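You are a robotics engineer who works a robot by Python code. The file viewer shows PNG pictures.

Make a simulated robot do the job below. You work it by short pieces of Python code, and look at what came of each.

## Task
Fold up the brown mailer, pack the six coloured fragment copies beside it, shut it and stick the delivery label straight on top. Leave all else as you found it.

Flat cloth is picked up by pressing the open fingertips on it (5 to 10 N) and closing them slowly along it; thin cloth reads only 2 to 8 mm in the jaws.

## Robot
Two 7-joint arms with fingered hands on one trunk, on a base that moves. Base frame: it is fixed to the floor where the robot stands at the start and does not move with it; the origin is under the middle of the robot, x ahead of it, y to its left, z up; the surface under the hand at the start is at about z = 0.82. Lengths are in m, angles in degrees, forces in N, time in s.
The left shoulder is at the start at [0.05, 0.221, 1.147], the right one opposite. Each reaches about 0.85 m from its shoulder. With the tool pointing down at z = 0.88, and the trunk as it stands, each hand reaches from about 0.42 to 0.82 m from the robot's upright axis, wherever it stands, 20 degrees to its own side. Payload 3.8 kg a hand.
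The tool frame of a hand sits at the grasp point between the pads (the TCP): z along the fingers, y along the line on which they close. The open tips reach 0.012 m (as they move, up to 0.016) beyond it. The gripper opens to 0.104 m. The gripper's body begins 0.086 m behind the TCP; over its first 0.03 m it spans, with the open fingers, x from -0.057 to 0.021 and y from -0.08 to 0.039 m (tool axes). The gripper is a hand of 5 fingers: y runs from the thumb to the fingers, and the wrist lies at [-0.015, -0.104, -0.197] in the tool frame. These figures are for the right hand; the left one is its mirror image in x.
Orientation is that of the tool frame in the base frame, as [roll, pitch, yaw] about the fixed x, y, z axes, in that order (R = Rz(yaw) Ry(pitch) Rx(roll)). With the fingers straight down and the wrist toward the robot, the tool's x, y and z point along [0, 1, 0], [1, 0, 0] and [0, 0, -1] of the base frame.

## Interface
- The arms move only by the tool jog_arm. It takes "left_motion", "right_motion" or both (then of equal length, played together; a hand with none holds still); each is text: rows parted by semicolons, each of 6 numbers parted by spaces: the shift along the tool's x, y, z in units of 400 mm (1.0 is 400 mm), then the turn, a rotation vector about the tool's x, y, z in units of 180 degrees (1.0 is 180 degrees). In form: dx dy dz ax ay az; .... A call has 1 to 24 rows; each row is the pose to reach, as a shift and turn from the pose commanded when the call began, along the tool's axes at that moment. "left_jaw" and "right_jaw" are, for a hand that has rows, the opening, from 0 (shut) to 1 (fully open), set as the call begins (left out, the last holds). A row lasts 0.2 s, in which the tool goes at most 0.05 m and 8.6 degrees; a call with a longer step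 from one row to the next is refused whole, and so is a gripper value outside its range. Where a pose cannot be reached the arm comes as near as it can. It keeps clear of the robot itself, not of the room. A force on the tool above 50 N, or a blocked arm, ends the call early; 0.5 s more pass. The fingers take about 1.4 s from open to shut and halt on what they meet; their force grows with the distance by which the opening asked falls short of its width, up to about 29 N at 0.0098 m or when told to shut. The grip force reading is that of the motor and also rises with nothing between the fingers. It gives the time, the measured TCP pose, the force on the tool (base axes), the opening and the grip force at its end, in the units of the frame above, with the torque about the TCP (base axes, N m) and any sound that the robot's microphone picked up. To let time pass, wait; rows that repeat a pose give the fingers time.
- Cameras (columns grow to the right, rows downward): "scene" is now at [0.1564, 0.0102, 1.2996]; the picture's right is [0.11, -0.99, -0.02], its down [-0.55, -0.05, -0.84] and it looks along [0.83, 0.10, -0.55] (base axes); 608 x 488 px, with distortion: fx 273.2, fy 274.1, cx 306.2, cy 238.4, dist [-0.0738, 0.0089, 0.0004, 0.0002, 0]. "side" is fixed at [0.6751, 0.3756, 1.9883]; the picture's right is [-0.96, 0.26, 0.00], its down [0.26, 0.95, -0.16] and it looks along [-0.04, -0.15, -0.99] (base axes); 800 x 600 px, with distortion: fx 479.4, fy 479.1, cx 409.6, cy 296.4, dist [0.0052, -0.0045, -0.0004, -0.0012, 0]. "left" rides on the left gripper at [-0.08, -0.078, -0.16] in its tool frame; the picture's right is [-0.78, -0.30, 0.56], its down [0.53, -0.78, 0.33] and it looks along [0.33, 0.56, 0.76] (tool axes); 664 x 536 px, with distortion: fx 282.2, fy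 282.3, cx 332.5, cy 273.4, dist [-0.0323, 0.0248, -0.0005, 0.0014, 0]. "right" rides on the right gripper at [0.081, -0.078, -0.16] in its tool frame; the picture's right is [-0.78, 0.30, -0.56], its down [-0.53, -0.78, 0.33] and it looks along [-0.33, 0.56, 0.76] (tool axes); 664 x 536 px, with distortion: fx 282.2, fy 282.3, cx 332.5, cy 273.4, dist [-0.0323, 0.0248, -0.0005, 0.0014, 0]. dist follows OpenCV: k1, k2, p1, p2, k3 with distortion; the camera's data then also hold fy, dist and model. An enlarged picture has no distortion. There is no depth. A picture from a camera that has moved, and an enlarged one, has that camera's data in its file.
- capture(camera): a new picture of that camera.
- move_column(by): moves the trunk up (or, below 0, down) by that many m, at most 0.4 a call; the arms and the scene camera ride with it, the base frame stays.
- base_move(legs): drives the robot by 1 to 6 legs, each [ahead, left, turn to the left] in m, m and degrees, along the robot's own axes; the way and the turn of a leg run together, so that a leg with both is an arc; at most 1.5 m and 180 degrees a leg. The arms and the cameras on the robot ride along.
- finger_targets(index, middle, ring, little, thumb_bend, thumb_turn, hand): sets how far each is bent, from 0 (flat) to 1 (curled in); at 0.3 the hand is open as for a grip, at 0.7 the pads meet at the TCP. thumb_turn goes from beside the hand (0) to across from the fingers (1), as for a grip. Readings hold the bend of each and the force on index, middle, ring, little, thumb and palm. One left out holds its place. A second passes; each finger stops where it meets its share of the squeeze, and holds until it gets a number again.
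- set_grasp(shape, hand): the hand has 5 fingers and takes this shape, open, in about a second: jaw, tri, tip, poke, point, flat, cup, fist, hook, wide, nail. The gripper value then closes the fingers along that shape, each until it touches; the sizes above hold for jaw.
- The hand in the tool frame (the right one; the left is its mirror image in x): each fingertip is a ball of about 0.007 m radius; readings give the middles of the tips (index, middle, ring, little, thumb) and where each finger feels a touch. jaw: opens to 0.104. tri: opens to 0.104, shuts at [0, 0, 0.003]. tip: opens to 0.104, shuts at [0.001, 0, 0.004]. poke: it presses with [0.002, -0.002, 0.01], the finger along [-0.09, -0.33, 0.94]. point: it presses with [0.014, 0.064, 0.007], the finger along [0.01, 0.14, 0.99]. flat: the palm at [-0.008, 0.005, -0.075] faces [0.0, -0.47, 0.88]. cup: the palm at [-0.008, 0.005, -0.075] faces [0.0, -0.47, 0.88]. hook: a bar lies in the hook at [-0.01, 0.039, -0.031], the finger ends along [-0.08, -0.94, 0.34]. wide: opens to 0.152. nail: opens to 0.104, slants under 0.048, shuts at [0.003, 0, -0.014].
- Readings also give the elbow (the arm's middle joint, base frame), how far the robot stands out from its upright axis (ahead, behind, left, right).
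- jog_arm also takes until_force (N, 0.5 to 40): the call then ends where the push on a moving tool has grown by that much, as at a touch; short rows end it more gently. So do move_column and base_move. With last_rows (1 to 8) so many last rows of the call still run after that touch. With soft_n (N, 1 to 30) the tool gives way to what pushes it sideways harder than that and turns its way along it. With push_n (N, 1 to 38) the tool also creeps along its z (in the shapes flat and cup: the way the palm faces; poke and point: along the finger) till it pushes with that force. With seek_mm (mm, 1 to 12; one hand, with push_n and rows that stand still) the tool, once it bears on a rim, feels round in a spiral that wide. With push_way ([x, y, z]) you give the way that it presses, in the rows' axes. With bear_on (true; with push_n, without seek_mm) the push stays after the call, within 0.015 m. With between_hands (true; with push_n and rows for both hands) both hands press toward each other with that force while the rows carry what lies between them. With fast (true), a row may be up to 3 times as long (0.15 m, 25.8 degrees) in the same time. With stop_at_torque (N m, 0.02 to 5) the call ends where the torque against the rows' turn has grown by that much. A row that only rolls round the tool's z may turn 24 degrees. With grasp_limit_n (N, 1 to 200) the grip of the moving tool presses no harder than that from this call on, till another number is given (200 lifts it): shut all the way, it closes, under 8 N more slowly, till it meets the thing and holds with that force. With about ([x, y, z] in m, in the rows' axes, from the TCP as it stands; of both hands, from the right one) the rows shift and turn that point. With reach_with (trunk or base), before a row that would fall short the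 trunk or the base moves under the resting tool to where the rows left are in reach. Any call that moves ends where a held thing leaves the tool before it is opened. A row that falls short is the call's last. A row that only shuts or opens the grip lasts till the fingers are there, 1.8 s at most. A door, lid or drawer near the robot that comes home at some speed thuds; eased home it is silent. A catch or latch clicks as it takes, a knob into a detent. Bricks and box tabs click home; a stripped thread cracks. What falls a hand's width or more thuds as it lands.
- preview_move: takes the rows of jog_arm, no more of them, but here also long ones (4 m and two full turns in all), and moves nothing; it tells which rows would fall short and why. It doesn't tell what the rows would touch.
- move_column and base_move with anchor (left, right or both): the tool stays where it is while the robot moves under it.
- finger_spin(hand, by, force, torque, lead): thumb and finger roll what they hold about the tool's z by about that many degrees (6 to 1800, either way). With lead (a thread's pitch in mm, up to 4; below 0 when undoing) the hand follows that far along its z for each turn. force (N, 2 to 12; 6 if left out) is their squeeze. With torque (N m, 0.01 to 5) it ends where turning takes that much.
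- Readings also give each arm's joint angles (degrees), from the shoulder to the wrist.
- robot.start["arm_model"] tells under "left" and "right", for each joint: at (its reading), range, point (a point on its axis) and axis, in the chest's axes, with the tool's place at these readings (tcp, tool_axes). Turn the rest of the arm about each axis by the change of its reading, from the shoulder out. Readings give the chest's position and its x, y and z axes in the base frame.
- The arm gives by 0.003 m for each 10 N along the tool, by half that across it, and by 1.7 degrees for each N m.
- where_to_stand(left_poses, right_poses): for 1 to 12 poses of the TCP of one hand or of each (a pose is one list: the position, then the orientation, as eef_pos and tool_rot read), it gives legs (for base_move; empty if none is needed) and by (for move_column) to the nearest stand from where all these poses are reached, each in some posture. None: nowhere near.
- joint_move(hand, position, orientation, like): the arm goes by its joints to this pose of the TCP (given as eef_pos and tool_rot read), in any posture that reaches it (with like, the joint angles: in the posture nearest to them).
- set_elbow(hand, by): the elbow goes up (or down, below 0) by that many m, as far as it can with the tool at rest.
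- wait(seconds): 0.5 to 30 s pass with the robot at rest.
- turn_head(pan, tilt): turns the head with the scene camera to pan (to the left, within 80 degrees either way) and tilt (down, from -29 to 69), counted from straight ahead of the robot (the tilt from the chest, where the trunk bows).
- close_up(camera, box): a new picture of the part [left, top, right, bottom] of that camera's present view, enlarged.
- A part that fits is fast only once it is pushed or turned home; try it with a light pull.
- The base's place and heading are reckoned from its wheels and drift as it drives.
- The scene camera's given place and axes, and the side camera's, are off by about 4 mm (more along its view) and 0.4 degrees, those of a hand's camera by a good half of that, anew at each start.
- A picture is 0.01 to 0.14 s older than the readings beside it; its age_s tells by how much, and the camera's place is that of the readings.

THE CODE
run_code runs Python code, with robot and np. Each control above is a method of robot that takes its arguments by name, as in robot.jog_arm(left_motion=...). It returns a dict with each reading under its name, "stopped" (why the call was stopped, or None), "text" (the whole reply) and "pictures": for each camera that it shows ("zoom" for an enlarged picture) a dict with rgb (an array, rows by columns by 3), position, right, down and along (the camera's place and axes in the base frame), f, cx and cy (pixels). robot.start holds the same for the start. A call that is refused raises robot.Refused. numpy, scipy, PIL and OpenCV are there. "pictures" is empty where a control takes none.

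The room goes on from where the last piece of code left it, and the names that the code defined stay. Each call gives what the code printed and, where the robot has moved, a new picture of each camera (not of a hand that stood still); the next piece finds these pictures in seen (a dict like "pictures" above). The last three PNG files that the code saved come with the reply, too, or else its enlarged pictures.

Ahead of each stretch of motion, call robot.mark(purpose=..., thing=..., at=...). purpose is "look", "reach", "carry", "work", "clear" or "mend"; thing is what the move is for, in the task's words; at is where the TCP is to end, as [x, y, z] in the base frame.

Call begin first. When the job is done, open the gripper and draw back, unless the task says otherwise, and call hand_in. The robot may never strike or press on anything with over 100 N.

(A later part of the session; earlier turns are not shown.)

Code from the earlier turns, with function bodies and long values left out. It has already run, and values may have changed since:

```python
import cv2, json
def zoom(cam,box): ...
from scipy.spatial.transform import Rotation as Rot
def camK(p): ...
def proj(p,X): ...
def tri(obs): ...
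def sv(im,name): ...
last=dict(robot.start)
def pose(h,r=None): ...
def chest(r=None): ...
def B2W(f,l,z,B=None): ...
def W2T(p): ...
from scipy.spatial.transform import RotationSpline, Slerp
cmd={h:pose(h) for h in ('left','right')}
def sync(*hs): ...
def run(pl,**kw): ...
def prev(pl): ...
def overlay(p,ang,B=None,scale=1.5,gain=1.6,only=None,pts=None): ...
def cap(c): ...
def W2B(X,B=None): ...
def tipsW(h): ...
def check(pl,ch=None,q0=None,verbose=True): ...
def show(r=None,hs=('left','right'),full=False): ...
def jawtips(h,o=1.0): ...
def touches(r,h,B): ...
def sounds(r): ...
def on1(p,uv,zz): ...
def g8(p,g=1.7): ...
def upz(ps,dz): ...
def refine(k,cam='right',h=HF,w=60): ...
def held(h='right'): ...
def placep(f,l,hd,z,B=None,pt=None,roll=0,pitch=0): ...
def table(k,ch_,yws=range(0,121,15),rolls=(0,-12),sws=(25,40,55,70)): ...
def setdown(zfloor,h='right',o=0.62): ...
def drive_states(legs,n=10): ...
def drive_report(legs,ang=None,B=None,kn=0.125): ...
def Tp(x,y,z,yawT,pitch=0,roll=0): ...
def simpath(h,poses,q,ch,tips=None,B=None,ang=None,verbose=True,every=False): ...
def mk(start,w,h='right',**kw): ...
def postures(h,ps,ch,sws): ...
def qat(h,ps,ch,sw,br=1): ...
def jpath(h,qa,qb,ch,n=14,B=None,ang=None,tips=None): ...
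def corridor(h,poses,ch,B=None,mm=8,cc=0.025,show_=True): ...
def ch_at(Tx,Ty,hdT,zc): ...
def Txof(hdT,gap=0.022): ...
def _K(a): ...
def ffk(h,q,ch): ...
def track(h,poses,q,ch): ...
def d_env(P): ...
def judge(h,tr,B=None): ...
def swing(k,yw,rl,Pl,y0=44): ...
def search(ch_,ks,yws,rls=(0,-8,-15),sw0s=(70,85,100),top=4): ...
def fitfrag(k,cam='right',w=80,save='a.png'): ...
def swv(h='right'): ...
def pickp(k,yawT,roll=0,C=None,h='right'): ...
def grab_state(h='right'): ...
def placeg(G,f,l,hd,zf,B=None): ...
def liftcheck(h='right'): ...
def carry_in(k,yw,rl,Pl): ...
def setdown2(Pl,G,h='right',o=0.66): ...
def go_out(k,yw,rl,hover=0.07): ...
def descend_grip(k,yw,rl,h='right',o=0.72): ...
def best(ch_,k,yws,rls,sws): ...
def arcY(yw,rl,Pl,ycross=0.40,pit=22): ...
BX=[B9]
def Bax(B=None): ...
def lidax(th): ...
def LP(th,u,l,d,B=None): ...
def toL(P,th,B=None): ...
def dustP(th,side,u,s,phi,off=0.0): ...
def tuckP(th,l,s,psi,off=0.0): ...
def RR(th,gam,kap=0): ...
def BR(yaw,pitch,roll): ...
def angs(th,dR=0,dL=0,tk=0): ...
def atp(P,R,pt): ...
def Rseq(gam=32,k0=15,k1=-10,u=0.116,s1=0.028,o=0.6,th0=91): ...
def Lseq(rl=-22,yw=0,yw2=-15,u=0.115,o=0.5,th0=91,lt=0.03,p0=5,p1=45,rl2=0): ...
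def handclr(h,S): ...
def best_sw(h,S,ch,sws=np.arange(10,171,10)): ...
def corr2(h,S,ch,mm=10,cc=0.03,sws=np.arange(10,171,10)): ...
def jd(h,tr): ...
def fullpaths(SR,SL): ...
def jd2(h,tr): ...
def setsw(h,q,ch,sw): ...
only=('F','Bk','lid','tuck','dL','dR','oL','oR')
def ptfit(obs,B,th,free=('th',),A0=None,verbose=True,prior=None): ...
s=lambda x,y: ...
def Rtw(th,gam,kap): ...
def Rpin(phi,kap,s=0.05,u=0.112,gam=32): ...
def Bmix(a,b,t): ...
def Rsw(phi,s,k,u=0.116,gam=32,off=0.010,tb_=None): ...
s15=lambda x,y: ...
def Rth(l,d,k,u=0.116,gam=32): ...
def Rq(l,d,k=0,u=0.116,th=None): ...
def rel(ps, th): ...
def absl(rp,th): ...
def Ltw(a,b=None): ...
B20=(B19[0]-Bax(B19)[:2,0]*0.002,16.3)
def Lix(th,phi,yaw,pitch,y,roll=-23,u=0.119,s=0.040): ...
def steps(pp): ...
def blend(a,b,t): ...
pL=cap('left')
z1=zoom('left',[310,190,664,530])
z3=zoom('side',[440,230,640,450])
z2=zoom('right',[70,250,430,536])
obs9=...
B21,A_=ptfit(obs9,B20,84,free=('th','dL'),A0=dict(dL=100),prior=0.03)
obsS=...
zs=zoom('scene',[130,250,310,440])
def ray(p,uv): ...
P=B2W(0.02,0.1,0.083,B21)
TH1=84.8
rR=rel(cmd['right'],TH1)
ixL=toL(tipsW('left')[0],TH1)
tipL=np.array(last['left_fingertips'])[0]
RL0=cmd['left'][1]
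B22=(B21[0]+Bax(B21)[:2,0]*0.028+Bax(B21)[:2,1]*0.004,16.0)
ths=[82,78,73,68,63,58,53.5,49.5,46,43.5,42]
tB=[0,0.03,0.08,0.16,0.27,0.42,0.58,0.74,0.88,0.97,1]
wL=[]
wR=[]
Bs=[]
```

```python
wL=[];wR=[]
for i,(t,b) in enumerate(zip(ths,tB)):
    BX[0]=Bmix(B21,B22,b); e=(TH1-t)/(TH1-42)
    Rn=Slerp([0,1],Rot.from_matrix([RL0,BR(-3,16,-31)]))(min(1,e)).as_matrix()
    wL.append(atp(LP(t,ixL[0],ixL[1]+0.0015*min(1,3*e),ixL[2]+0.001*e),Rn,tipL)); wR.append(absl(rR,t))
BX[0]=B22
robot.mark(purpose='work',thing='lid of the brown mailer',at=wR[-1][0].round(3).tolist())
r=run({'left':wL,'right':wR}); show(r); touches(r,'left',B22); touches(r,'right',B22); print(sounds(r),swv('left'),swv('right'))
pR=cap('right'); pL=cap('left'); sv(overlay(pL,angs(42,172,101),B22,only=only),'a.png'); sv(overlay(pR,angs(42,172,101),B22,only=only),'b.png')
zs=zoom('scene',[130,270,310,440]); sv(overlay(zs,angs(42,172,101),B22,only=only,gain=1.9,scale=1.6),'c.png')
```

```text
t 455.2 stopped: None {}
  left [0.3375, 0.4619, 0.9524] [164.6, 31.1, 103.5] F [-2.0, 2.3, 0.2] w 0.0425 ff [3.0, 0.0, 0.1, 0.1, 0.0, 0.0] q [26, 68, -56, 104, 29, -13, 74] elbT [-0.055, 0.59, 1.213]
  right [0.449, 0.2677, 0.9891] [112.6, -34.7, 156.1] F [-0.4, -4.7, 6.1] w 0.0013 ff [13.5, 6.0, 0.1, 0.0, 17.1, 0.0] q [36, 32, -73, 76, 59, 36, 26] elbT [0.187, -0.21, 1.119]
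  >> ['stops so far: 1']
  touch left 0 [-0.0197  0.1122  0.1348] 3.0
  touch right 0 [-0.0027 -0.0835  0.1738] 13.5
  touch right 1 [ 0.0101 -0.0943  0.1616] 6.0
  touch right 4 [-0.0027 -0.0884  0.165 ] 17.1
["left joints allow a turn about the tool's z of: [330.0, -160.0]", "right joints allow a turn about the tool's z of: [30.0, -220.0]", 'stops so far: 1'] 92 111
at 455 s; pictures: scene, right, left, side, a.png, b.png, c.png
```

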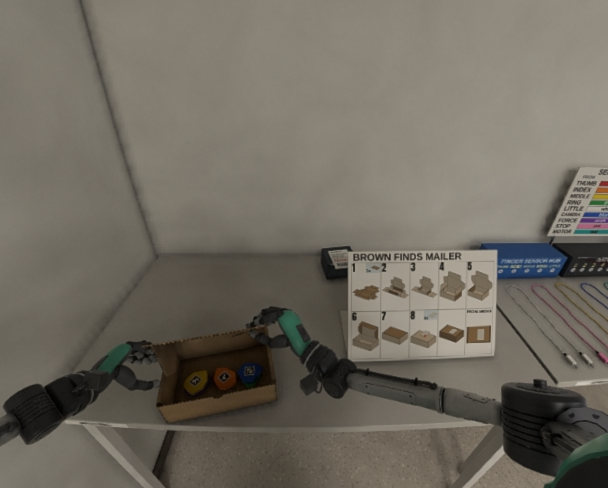

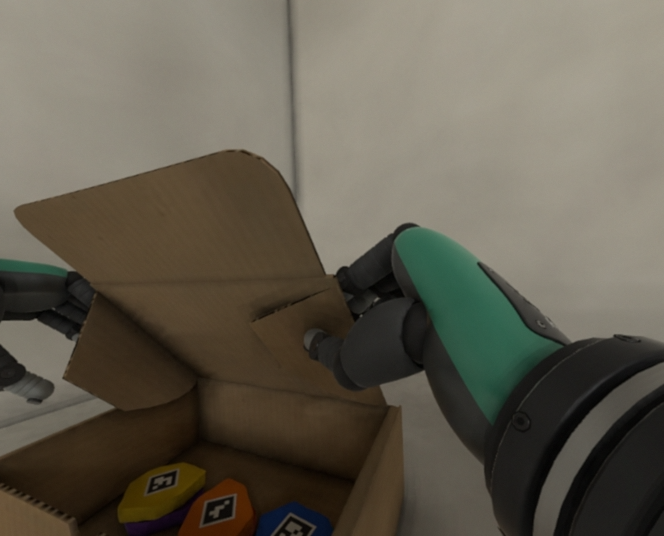

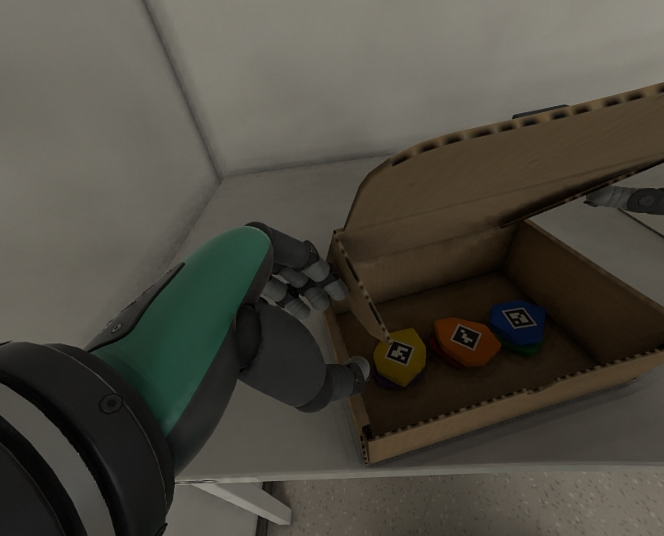

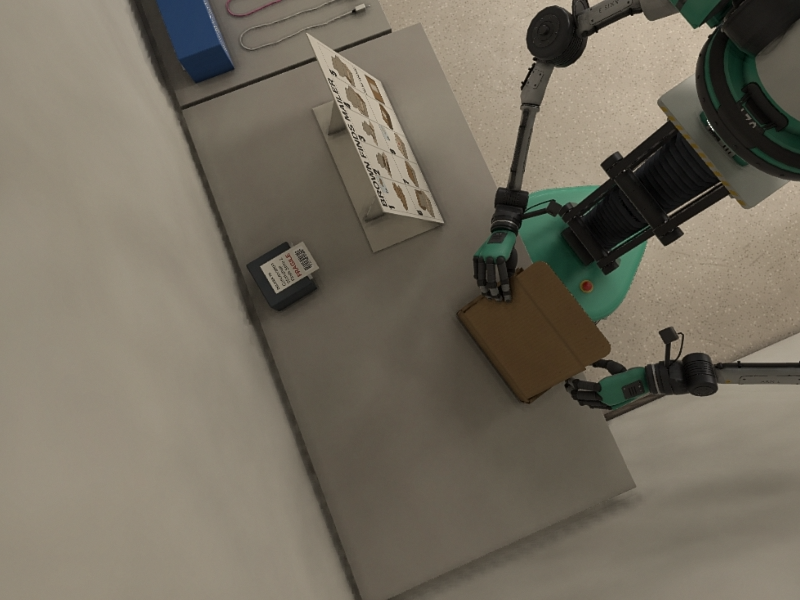

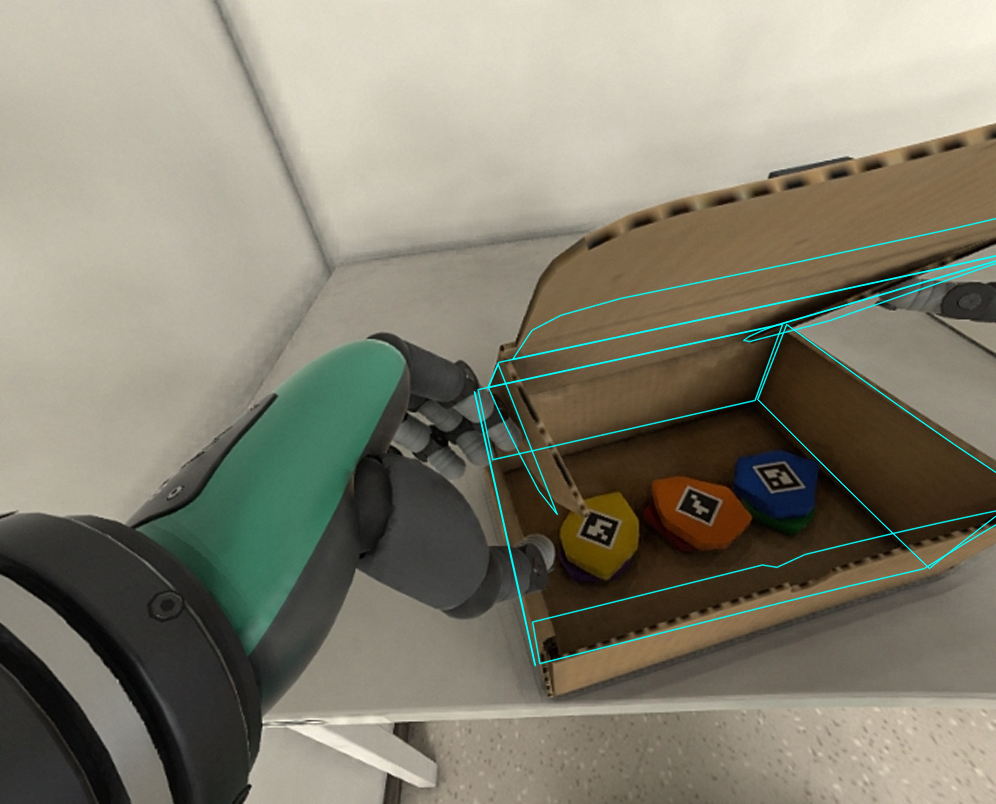

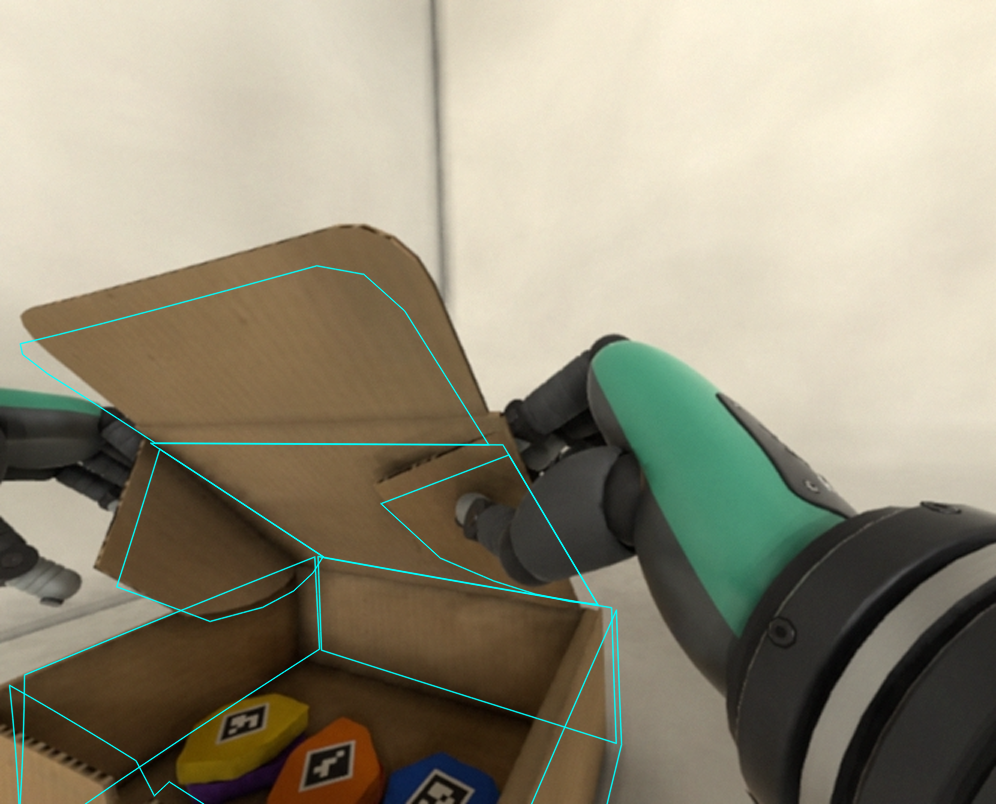

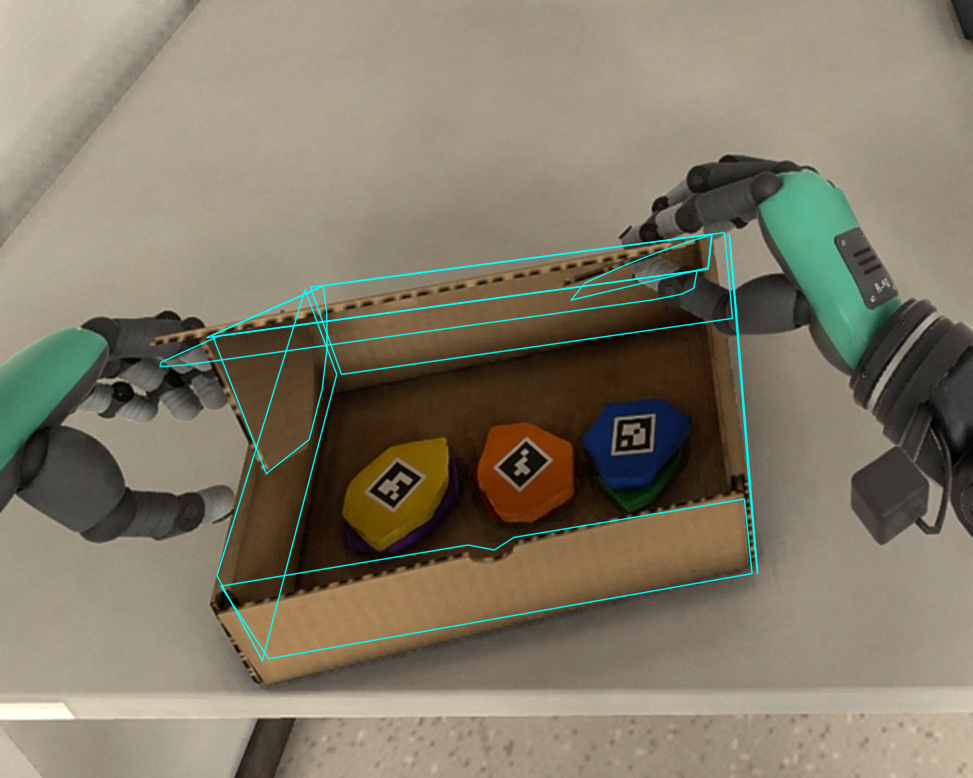

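```python
obs10=[(pL,s15(503,345),('lid',0.164,0.1175,0)),(pL,s15(583,513),('dL',0.132,0.0725,0)),(pL,s15(783,322),('lid',0,-0.1255,0)),(pL,s15(757,402),('b',0.082,-0.121,0.003)),(pL,s15(543,655),('b',-0.083,0.130,0.083)),(pL,s15(549,697),('b',-0.085,0.127,0.0)),
       (pR,s15(501,413),('lid',0.164,-0.1175,0)),(pR,s15(583,607),('lid',0.001,-0.1175,0)),(pR,s15(95,568),('dL',0.132,0.0725,0)),(pR,s15(190,615),('dL',0.072,0.0725,0)),(pR,s15(298,566),('lid',0,0.1175,0)),(pR,s15(299,660),('b',0.082,0.121,0.003))]
B23,A_=ptfit(obs10,B22,46,free=('th','dL'),A0=dict(dL=100),prior=0.03); BX[0]=B23; TH2=A_['th']
print(toL(pose('right')[0],TH2).round(4),toL(tipsW('right'),TH2).round(4)[[0,1,4]],toL(tipsW('left'),TH2).round(4)[[0,1,4]])
print('R axes in lid',np.round(rel(pose('right'),TH2)[1],2), 'cmd-meas',(cmd['right'][0]-pose('right')[0]).round(4))
sv(overlay(pL,angs(TH2,172,A_['dL']),B23,only=only),'a.png'); sv(overlay(pR,angs(TH2,172,A_['dL']),B23,only=only),'b.png')
z2=zoom('right',[40,270,260,470]); sv(g8(z2,2.4),'c.png')
```

```text
[0.4086 0.3532] 18.92 {'th': 47.7, 'dR': 0.0, 'dL': 107.5, 'tk': 0.0} res mm [[-0.7, 0.5], [2.1, -1.1], [-1.1, 6.6], [-5.3, 5.5], [-2.8, -3.5], [2.5, 1.7], [2.9, -0.9], [2.5, 0.6], [-0.2, -0.0], [-1.6, 1.9], [3.5, -1.9], [0.6, 1.9]]
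[ 0.1145 -0.094  -0.0021] [[ 0.1215 -0.0833 -0.0064]
 [ 0.1045 -0.096  -0.0065]
 [ 0.1136 -0.0898  0.0097]] [[0.1015 0.1196 0.0287]
 [0.0952 0.1347 0.034 ]
 [0.127  0.123  0.0808]]
R axes in lid [[ 0.83  0.13 -0.55]
 [ 0.56 -0.08  0.83]
 [ 0.06 -0.99 -0.13]] cmd-meas [-0.0003 -0.0019 -0.003 ]
at 455 s; pictures: a.png, b.png, c.png
```

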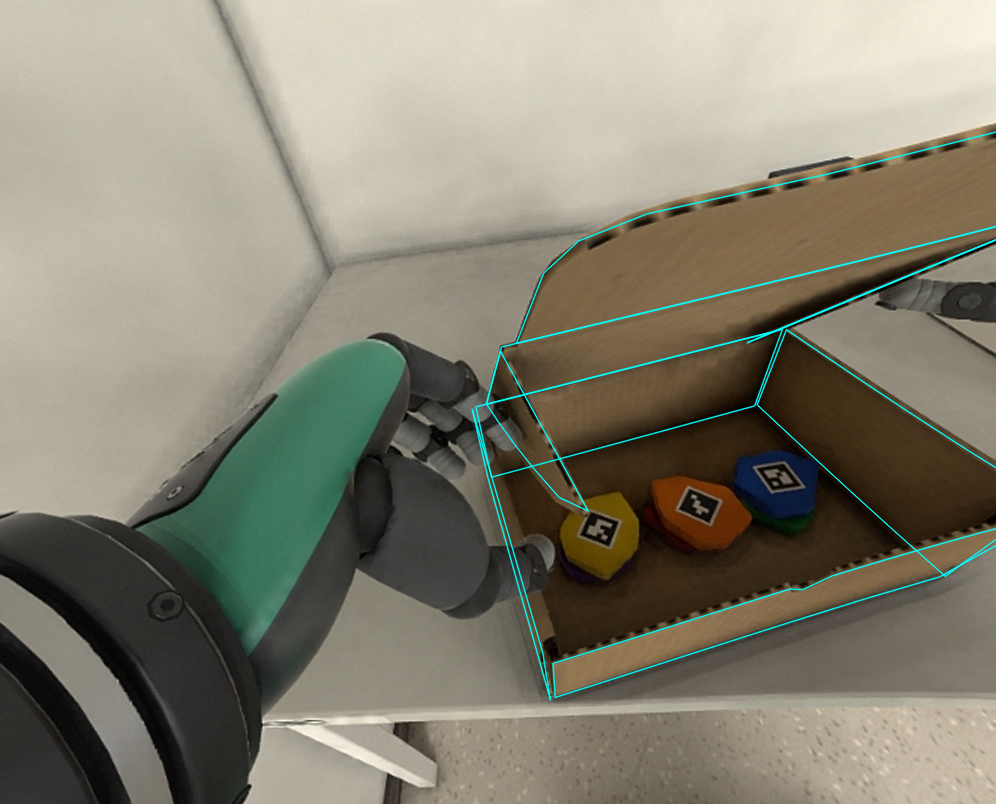

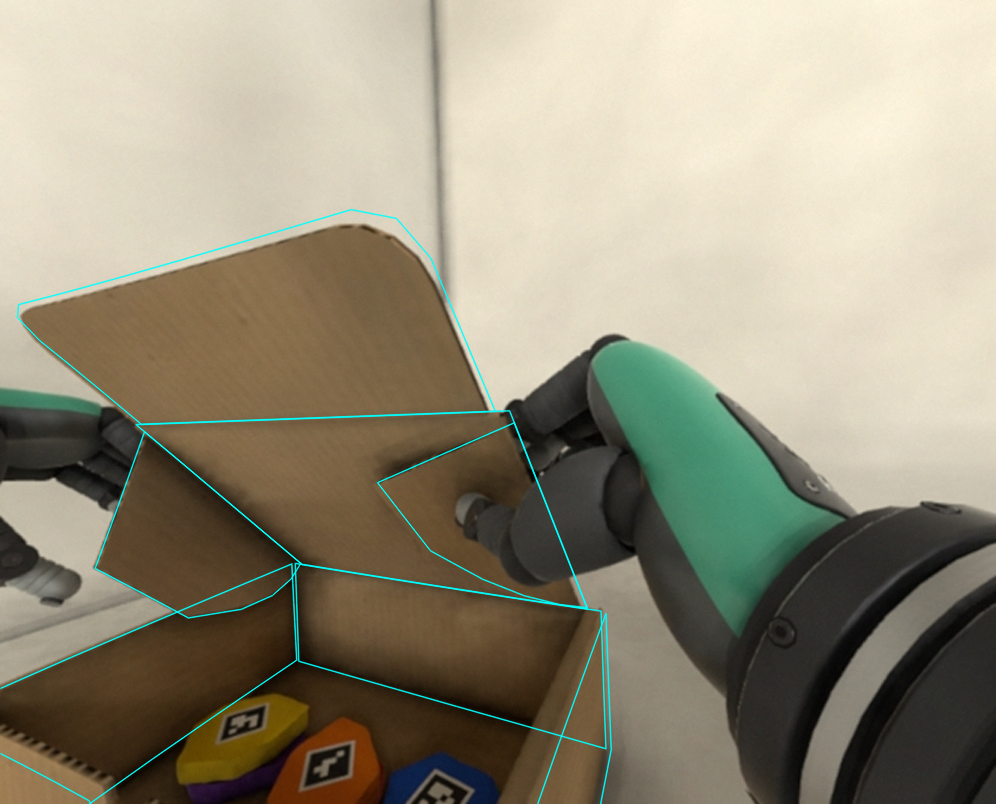

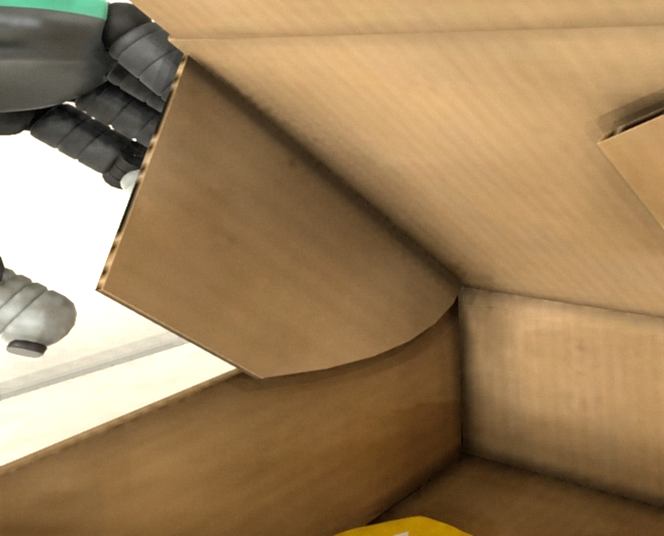

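```python
BX[0]=B23; TH2=47.3; sync('left'); rR=rel(pose('right'),TH2); rR=(rR[0]+np.array([-0.0005,0,0]),rR[1]); ch=chest()
def Ltk(th,psi,s,pitch,lt,yaw,o=0.46,off=0.010,roll=0): return atp(tuckP(th,lt,s,psi,off),BR(yaw,pitch,roll),jawtips('left',o)[4])
def tuckseq(lt,yaw,o=0.46,pe=50):
    T=[(39,-2,0.061,6),(39,20,0.061,10),(38.5,45,0.059,17),(38,68,0.056,25),(36.5,88,0.053,33),(34.5,103,0.051,39),(31,108,0.049,pe-6),(26.5,108,0.048,pe-3),(22,107,0.047,pe)]
    return [dict(ps=Ltk(t,p,s_,pt,lt,yaw,o),A=angs(t,172,89,max(p,0)),o=o,th=t) for t,p,s_,pt in T]
c0=cmd['left']; Ab=Bax()
for lt,yaw in ((-0.035,-8),(-0.035,-18)):
    S=tuckseq(lt,yaw); p0=S[0]['ps']
    ap=[(c0[0]+Ab@np.array([-0.008,0.016,-0.006]),c0[1]),(c0[0]+Ab@np.array([-0.015,0.036,0.05]),BR(-5,12,-24)),(p0[0]+Ab@np.array([0,0.13,0.03]),BR(yaw*0.6,8,-10)),(p0[0]+Ab@np.array([0,0.03,0.022]),p0[1])]
    P=mk(c0,ap+[e['ps'] for e in S],h='left',step=0.03); tr=track('left',P,np.array(last['left_joint angles']),ch); print(lt,yaw,jd2('left',tr),np.round(tr[-1][0]))
    handclr('left',[dict(ps=p,A=angs(39,172,89,0),o=0.46) for p in mk(c0,ap,h='left',step=0.03)]+S)
    check({'left':[e['ps'] for e in S],'right':[absl(rR,e['th']) for e in S]},q0={'left':tr[len(P)-10][0]})
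handclr('right',[dict(ps=absl(rR,e['th']),A=e['A'],o=0.03) for e in S[4:]])
```

```text
-0.035 -8 {'cl': 0.079, 'lim': 19, 'j': 4, 'dq': 14, 'err': 0.0, 'd': 0.43, 'sw': (84, 113), 'q6': 10} [ 33.  40. -87. 105. -58. -66. 110.]
   [0.385 0.426 0.947] wr [0.22 0.51 1.08] {'dL': (5, 'f0'), 'lid': (12, 'f0'), 'oL': (26, 'thumb'), 'iL': (28, 'thumb'), 'F': (34, 'thumb')}
   [0.375 0.441 0.963] wr [0.22 0.51 1.1 ] {'dL': (22, 'f0'), 'lid': (24, 'f0')}
   [0.371 0.447 0.99 ] wr [0.22 0.52 1.14] {'lid': (29, 'f0'), 'dL': (29, 'f0')}
   [0.371 0.446 1.017] wr [0.22 0.51 1.17] {}
   [0.373 0.435 1.042] wr [0.23 0.49 1.2 ] {'tuck': (27, 'thumb')}
   [0.375 0.419 1.064] wr [0.23 0.47 1.23] {'tuck': (16, 'thumb')}
   [0.379 0.399 1.082] wr [0.24 0.44 1.25] {'tuck': (20, 'thumb')}
   [0.383 0.373 1.09 ] wr [0.25 0.4  1.27] {'tuck': (25, 'thumb')}
   [0.389 0.346 1.089] wr [0.26 0.37 1.27] {'tuck': (25, 'thumb')}
   [0.394 0.32  1.088] wr [0.27 0.34 1.27] {'tuck': (24, 'thumb')}
   [0.4   0.293 1.084] wr [0.27 0.3  1.27] {'tuck': (21, 'thumb')}
   [0.403 0.28  1.082] wr [0.28 0.29 1.27] {'tuck': (20, 'thumb')}
   [0.409 0.251 1.06 ] wr [0.28 0.26 1.24] {'tuck': (3, 'thumb')}
   [0.394 0.247 1.044] wr [0.26 0.25 1.22] {'tuck': (0, 'thumb'), 'lid': (31, 'f0')}
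   [0.386 0.246 1.02 ] wr [0.23 0.25 1.18] {'tuck': (1, 'thumb'), 'lid': (12, 'f1')}
   [0.39  0.247 1.   ] wr [0.21 0.25 1.14] {'lid': (-2, 'f0'), 'tuck': (-2, 'f0'), 'dR': (26, 'f0')}
   [0.397 0.249 0.985] wr [0.2  0.25 1.09] {'lid': (-3, 'f0'), 'tuck': (0, 'thumb'), 'dR': (16, 'f0')}
   [0.404 0.251 0.974] wr [0.2  0.25 1.06] {'lid': (-1, 'f0'), 'tuck': (0, 'thumb'), 'dR': (11, 'f0')}
   [0.404 0.251 0.966] wr [0.19 0.25 1.04] {'tuck': (1, 'thumb'), 'lid': (2, 'f0'), 'dR': (13, 'f0'), 'F': (33, 'thumb')}
   [0.4   0.25  0.955] wr [0.18 0.25 1.01] {'tuck': (0, 'thumb'), 'lid': (2, 'f0'), 'dR': (13, 'f0'), 'F': (21, 'thumb')}
   [0.397 0.25  0.945] wr [0.18 0.25 0.99] {'tuck': (0, 'thumb'), 'lid': (3, 'f0'), 'F': (9, 'thumb'), 'dR': (13, 'f0')}
9 rows {'ik_left': (-0.0, 8, 0.0), 'lim_left': (20.412, 2), 'ik_right': (-0.0, 8, 0.0), 'lim_right': (39.489, 8), 'wall': (0.155, 2, 'left', 'elbow'), 'backwall': (0.503, 1, 'right', 'f3'), 'card': (0.079, 8, 'right', 'j6'), 'table': (-0.002, 8, 'right', 'j6'), 'hands': (0.027, 7, 'f0', 'f0')} {'left': [33, 40, -87, 105, -58, -66, 110], 'right': [35, 16, -79, 43, 43, 73, 26]}
-0.035 -18 {'cl': 0.078, 'lim': 20, 'j': 4, 'dq': 18, 'err': 0.0, 'd': 0.43, 'sw': (84, 116), 'q6': 10} [ 24.  44. -75. 105. -67. -49. 112.]
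   [0.385 0.426 0.947] wr [0.22 0.51 1.08] {'dL': (5, 'f0'), 'lid': (12, 'f0'), 'oL': (26, 'thumb'), 'iL': (28, 'thumb'), 'F': (34, 'thumb')}
   [0.375 0.441 0.964] wr [0.22 0.51 1.1 ] {'dL': (22, 'f0'), 'lid': (24, 'f0')}
   [0.371 0.447 0.99 ] wr [0.22 0.52 1.14] {'lid': (29, 'f0'), 'dL': (29, 'f0')}
   [0.371 0.445 1.018] wr [0.22 0.51 1.17] {}
   [0.373 0.433 1.043] wr [0.23 0.49 1.2 ] {'tuck': (26, 'thumb')}
   [0.375 0.416 1.064] wr [0.23 0.47 1.23] {'tuck': (16, 'thumb')}
   [0.379 0.395 1.082] wr [0.24 0.44 1.25] {'tuck': (19, 'thumb')}
   [0.383 0.369 1.09 ] wr [0.25 0.41 1.27] {'tuck': (25, 'thumb')}
   [0.388 0.342 1.089] wr [0.26 0.38 1.27] {'tuck': (25, 'thumb')}
   [0.394 0.315 1.088] wr [0.27 0.35 1.27] {'tuck': (24, 'thumb')}
   [0.4   0.288 1.084] wr [0.28 0.32 1.27] {'tuck': (21, 'thumb')}
   [0.403 0.274 1.082] wr [0.28 0.3  1.27] {'tuck': (20, 'thumb')}
   [0.409 0.245 1.06 ] wr [0.29 0.27 1.24] {'tuck': (3, 'thumb')}
   [0.394 0.242 1.044] wr [0.26 0.27 1.22] {'tuck': (0, 'thumb'), 'lid': (31, 'f0')}
   [0.386 0.241 1.02 ] wr [0.23 0.27 1.18] {'tuck': (1, 'thumb'), 'lid': (12, 'f1')}
   [0.39  0.242 1.   ] wr [0.21 0.28 1.14] {'lid': (-2, 'f0'), 'tuck': (-2, 'f0'), 'dR': (24, 'f0')}
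   [0.397 0.245 0.985] wr [0.2  0.28 1.09] {'lid': (-5, 'f0'), 'tuck': (0, 'f0'), 'dR': (13, 'f0')}
   [0.404 0.247 0.974] wr [0.2  0.28 1.06] {'lid': (-3, 'f0'), 'tuck': (0, 'thumb'), 'dR': (9, 'f0')}
   [0.404 0.247 0.966] wr [0.19 0.29 1.04] {'lid': (0, 'f0'), 'tuck': (1, 'thumb'), 'dR': (11, 'f0'), 'F': (33, 'thumb')}
   [0.4   0.247 0.955] wr [0.19 0.29 1.01] {'tuck': (0, 'thumb'), 'lid': (1, 'f0'), 'dR': (11, 'f0'), 'F': (21, 'thumb')}
   [0.397 0.247 0.945] wr [0.18 0.29 0.99] {'tuck': (0, 'thumb'), 'lid': (2, 'f0'), 'F': (9, 'thumb'), 'dR': (12, 'f0')}
9 rows {'ik_left': (-0.0, 8, 0.0), 'lim_left': (20.171, 2), 'ik_right': (-0.0, 8, 0.0), 'lim_right': (39.489, 8), 'wall': (0.143, 2, 'left', 'elbow'), 'backwall': (0.503, 1, 'right', 'f3'), 'card': (0.079, 8, 'right', 'j6'), 'table': (-0.002, 8, 'right', 'j6'), 'hands': (0.023, 7, 'f0', 'f0')} {'left': [24, 44, -75, 105, -67, -48, 112], 'right': [35, 16, -79, 43, 43, 73, 26]}
   [0.465 0.206 0.973] wr [0.36 0.02 0.92] {'dR': (-7, 'thumb'), 'lid': (-3, 'thumb'), 'tuck': (17, 'thenar')}
   [0.463 0.206 0.97 ] wr [0.36 0.02 0.91] {'dR': (-7, 'thumb'), 'lid': (-3, 'thumb'), 'tuck': (12, 'thenar'), 'oR': (33, 'thenar'), 'iR': (33, 'thumb')}
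   [0.459 0.205 0.964] wr [0.36 0.02 0.9 ] {'dR': (-7, 'thumb'), 'lid': (-3, 'thumb'), 'tuck': (10, 'thumb'), 'oR': (24, 'thenar'), 'iR': (25, 'thumb')}
   [0.454 0.204 0.956] wr [0.36 0.02 0.88] {'dR': (-7, 'thumb'), 'lid': (-3, 'thumb'), 'tuck': (10, 'thumb'), 'oR': (14, 'thenar'), 'iR': (15, 'thumb'), 'tab': (22, 'wrist'), 'F': (26, 'thenar')}
   [0.451 0.203 0.948] wr [0.36 0.02 0.86] {'dR': (-7, 'thumb'), 'lid': (-3, 'thumb'), 'tab': (3, 'wrist'), 'oR': (4, 'thenar'), 'iR': (4, 'thumb'), 'tuck': (11, 'thumb'), 'F': (17, 'thenar')}
at 455 s; pictures: none, as the robot has not moved
```

```python
Aend=(Bax()@np.array(lidax(22)).T).T@RR(22,33,-11)
def Rhold(th):
    e=np.clip((TH2-th)/(TH2-24),0,1); return absl((rR[0]+np.array([0,0,-0.001*e]),Slerp([0,1],Rot.from_matrix([rR[1],Aend]))(e).as_matrix()),th)
def tuckseq(lt=-0.033,yaw=-10,o=0.47):
    T=[(39,-2,0.061,10),(39,16,0.061,15),(39,34,0.060,21),(38.5,52,0.058,27.5),(38,68,0.056,34),(37,83,0.054,40),(35.5,96,0.052,45),(33.5,105,0.050,48),(30,108,0.049,50),(26,108,0.048,52),(22.5,107,0.047,53.5)]
    return [dict(ps=Ltk(t,p,s_,pt,lt,yaw,o),A=angs(t,172,89,max(p,0)),o=o,th=t) for t,p,s_,pt in T]
S=tuckseq(); p0=S[0]['ps']
ap=[(c0[0]+Ab@np.array([-0.008,0.014,-0.007]),c0[1]),(c0[0]+Ab@np.array([-0.015,0.036,0.05]),BR(-5,12,-24)),(p0[0]+Ab@np.array([0,0.13,0.032]),BR(-7,10,-10)),(p0[0]+Ab@np.array([0,0.03,0.022]),p0[1]),upz(p0,0.005)]
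PLa=mk(c0,ap,h='left',step=0.035); n=len(PLa); print(n)
thR=[45,42.5,40.5,39.3]+[39]*(n-4); PRa=[Rhold(t) for t in thR]
handclr('left',[dict(ps=p,A=angs(t,172,89,0),o=0.47) for p,t in zip(PLa,thR)]+S)
handclr('right',[dict(ps=Rhold(e['th']),A=e['A'],o=0.03) for e in S[6:]])
full={'left':PLa+[e['ps'] for e in S],'right':PRa+[Rhold(e['th']) for e in S]}; check(full); print(prev(full)[:40],max(x[1] for x in steps([cmd['left']]+full['left'])),max(x[1] for x in steps([cmd['right']]+full['right'])))
```

```text
11
   [0.382 0.427 0.945] wr [0.22 0.51 1.08] {'dL': (7, 'f0'), 'lid': (20, 'f0'), 'oL': (25, 'thumb'), 'iL': (27, 'thumb'), 'F': (31, 'thumb')}
   [0.373 0.443 0.972] wr [0.22 0.52 1.11] {'dL': (24, 'f0'), 'lid': (26, 'f0')}
   [0.371 0.448 1.005] wr [0.22 0.51 1.16] {'lid': (32, 'f0'), 'dL': (32, 'f0')}
   [0.372 0.438 1.038] wr [0.22 0.49 1.2 ] {'tuck': (31, 'thumb')}
   [0.375 0.42  1.066] wr [0.23 0.47 1.23] {'tuck': (18, 'thumb')}
   [0.379 0.395 1.089] wr [0.24 0.44 1.26] {'tuck': (24, 'thumb')}
   [0.385 0.363 1.093] wr [0.25 0.39 1.27] {'tuck': (27, 'thumb')}
   [0.392 0.329 1.091] wr [0.25 0.35 1.27] {'tuck': (25, 'thumb')}
   [0.399 0.296 1.087] wr [0.26 0.31 1.26] {'tuck': (22, 'thumb')}
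   [0.406 0.265 1.077] wr [0.27 0.28 1.25] {'tuck': (14, 'thumb')}
   [0.409 0.251 1.067] wr [0.27 0.26 1.24] {'tuck': (7, 'thumb')}
   [0.409 0.251 1.062] wr [0.27 0.26 1.24] {'tuck': (3, 'thumb')}
   [0.395 0.249 1.05 ] wr [0.24 0.26 1.21] {'tuck': (0, 'thumb')}
   [0.387 0.247 1.035] wr [0.22 0.26 1.18] {'tuck': (0, 'thumb'), 'lid': (28, 'f1')}
   [0.385 0.247 1.018] wr [0.2  0.26 1.15] {'tuck': (1, 'thumb'), 'lid': (16, 'f1')}
   [0.387 0.248 1.005] wr [0.19 0.26 1.11] {'tuck': (0, 'thumb'), 'lid': (7, 'f1')}
   [0.392 0.249 0.993] wr [0.18 0.26 1.08] {'lid': (0, 'f0'), 'tuck': (0, 'f0'), 'dR': (28, 'f0')}
   [0.397 0.251 0.983] wr [0.18 0.26 1.05] {'tuck': (0, 'thumb'), 'lid': (1, 'f0'), 'dR': (22, 'f0')}
   [0.402 0.252 0.975] wr [0.18 0.26 1.03] {'tuck': (1, 'thumb'), 'lid': (3, 'f0'), 'dR': (19, 'f0')}
   [0.401 0.252 0.966] wr [0.18 0.26 1.01] {'tuck': (1, 'thumb'), 'lid': (4, 'f0'), 'dR': (17, 'f0'), 'F': (30, 'thumb')}
   [0.398 0.252 0.956] wr [0.18 0.26 1.  ] {'tuck': (0, 'thumb'), 'lid': (4, 'f0'), 'dR': (17, 'f0'), 'F': (20, 'thumb')}
   [0.395 0.251 0.948] wr [0.17 0.26 0.98] {'tuck': (0, 'thumb'), 'lid': (5, 'f0'), 'F': (10, 'thumb'), 'dR': (17, 'f0')}
   [0.464 0.206 0.972] wr [0.37 0.01 0.95] {'dR': (-7, 'thumb'), 'lid': (-3, 'thumb'), 'tuck': (17, 'thumb')}
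   [0.462 0.206 0.969] wr [0.37 0.   0.95] {'dR': (-7, 'thumb'), 'lid': (-3, 'thumb'), 'tuck': (12, 'thumb')}
   [0.458 0.205 0.963] wr [0.37 0.   0.94] {'dR': (-7, 'thumb'), 'lid': (-3, 'thumb'), 'tuck': (12, 'thumb'), 'oR': (34, 'thumb'), 'iR': (34, 'thumb')}
   [0.454 0.204 0.956] wr [ 0.37 -0.    0.94] {'dR': (-7, 'thumb'), 'lid': (-3, 'thumb'), 'tuck': (12, 'thumb'), 'oR': (27, 'thumb'), 'iR': (28, 'thumb')}
   [0.451 0.204 0.95 ] wr [ 0.37 -0.    0.93] {'dR': (-7, 'thumb'), 'lid': (-3, 'thumb'), 'tuck': (13, 'thumb'), 'oR': (21, 'thumb'), 'iR': (21, 'thumb')}
22 rows {'ik_left': (-0.0, 21, 0.0), 'lim_left': (17.927, 13), 'ik_right': (-0.0, 21, 0.0), 'lim_right': (54.685, 21), 'wall': (0.084, 4, 'left', 'elbow'), 'backwall': (0.493, 0, 'right', 'f2'), 'card': (0.101, 21, 'right', 'j6'), 'table': (0.067, 21, 'right', 'j6'), 'hands': (0.03, 21, 'f0', 'f0')} {'left': [31, 41, -85, 104, -65, -64, 113], 'right': [40, 32, -83, 67, 45, 46, 28]}
every row is in reach
left fingertips at 6.5 2.9
at 455 s; pictures: scene, side
```

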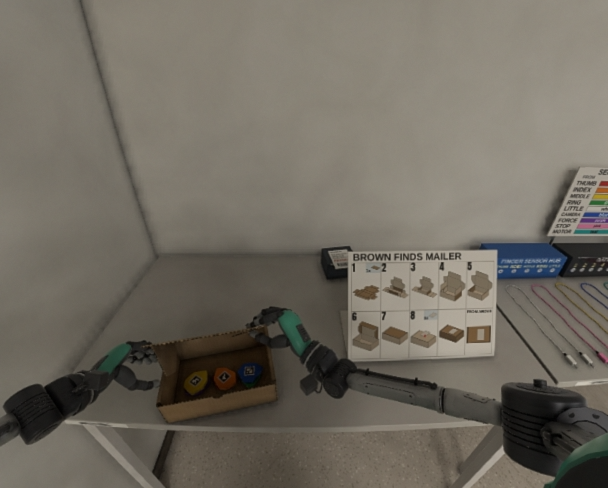

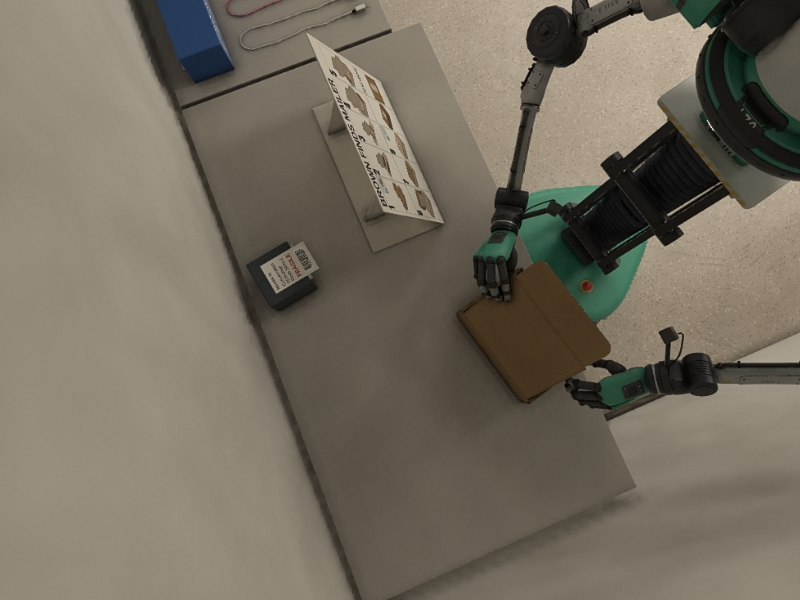

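```python
robot.mark(purpose='reach',thing='front flap of the mailer lid',at=PLa[-1][0].round(3).tolist())
r=run({'left':PLa,'right':PRa},left_jaw=0.47); show(r); touches(r,'left',B23); touches(r,'right',B23); print(sounds(r),swv('left'),swv('right'))
pR=cap('right'); pL=cap('left'); sv(overlay(pL,angs(39,172,89),B23,only=only),'a.png'); sv(overlay(pR,angs(39,172,89),B23,only=only),'b.png')
zs=zoom('scene',[130,270,310,440]); sv(overlay(zs,angs(39,172,89),B23,only=only,gain=1.9,scale=1.6),'c.png')
```

```text
t 457.9 stopped: None {}
  left [0.3748, 0.3024, 1.067] [169.8, -0.1, 98.9] F [0.3, 0.4, 0.7] w 0.0499 ff [0.0, 0.0, 0.1, 0.1, 0.4, 0.0] q [57, 42, -69, 120, 25, -76, 64] elbT [0.088, 0.532, 1.201]
  right [0.4378, 0.2673, 0.9796] [112.3, -29.5, 160.3] F [-1.2, 0.8, 4.3] w 0.0011 ff [11.4, 8.4, 0.0, 0.1, 16.0, 0.0] q [39, 33, -78, 73, 53, 40, 29] elbT [0.194, -0.21, 1.119]
  >> ['stops so far: 1']
  touch left 4 [-0.081  -0.0358  0.2289] 0.4
  touch right 0 [-0.0003 -0.0863  0.1597] 11.4
  touch right 1 [ 0.0078 -0.0928  0.1527] 8.4
  touch right 4 [-0.007  -0.0862  0.1548] 16.0
["left joints allow a turn about the tool's z of: [220.0, -110.0]", "right joints allow a turn about the tool's z of: [30.0, -210.0]", 'stops so far: 1'] 111 106
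at 458 s; pictures: scene, right, left, side, a.png, b.png, c.png
```

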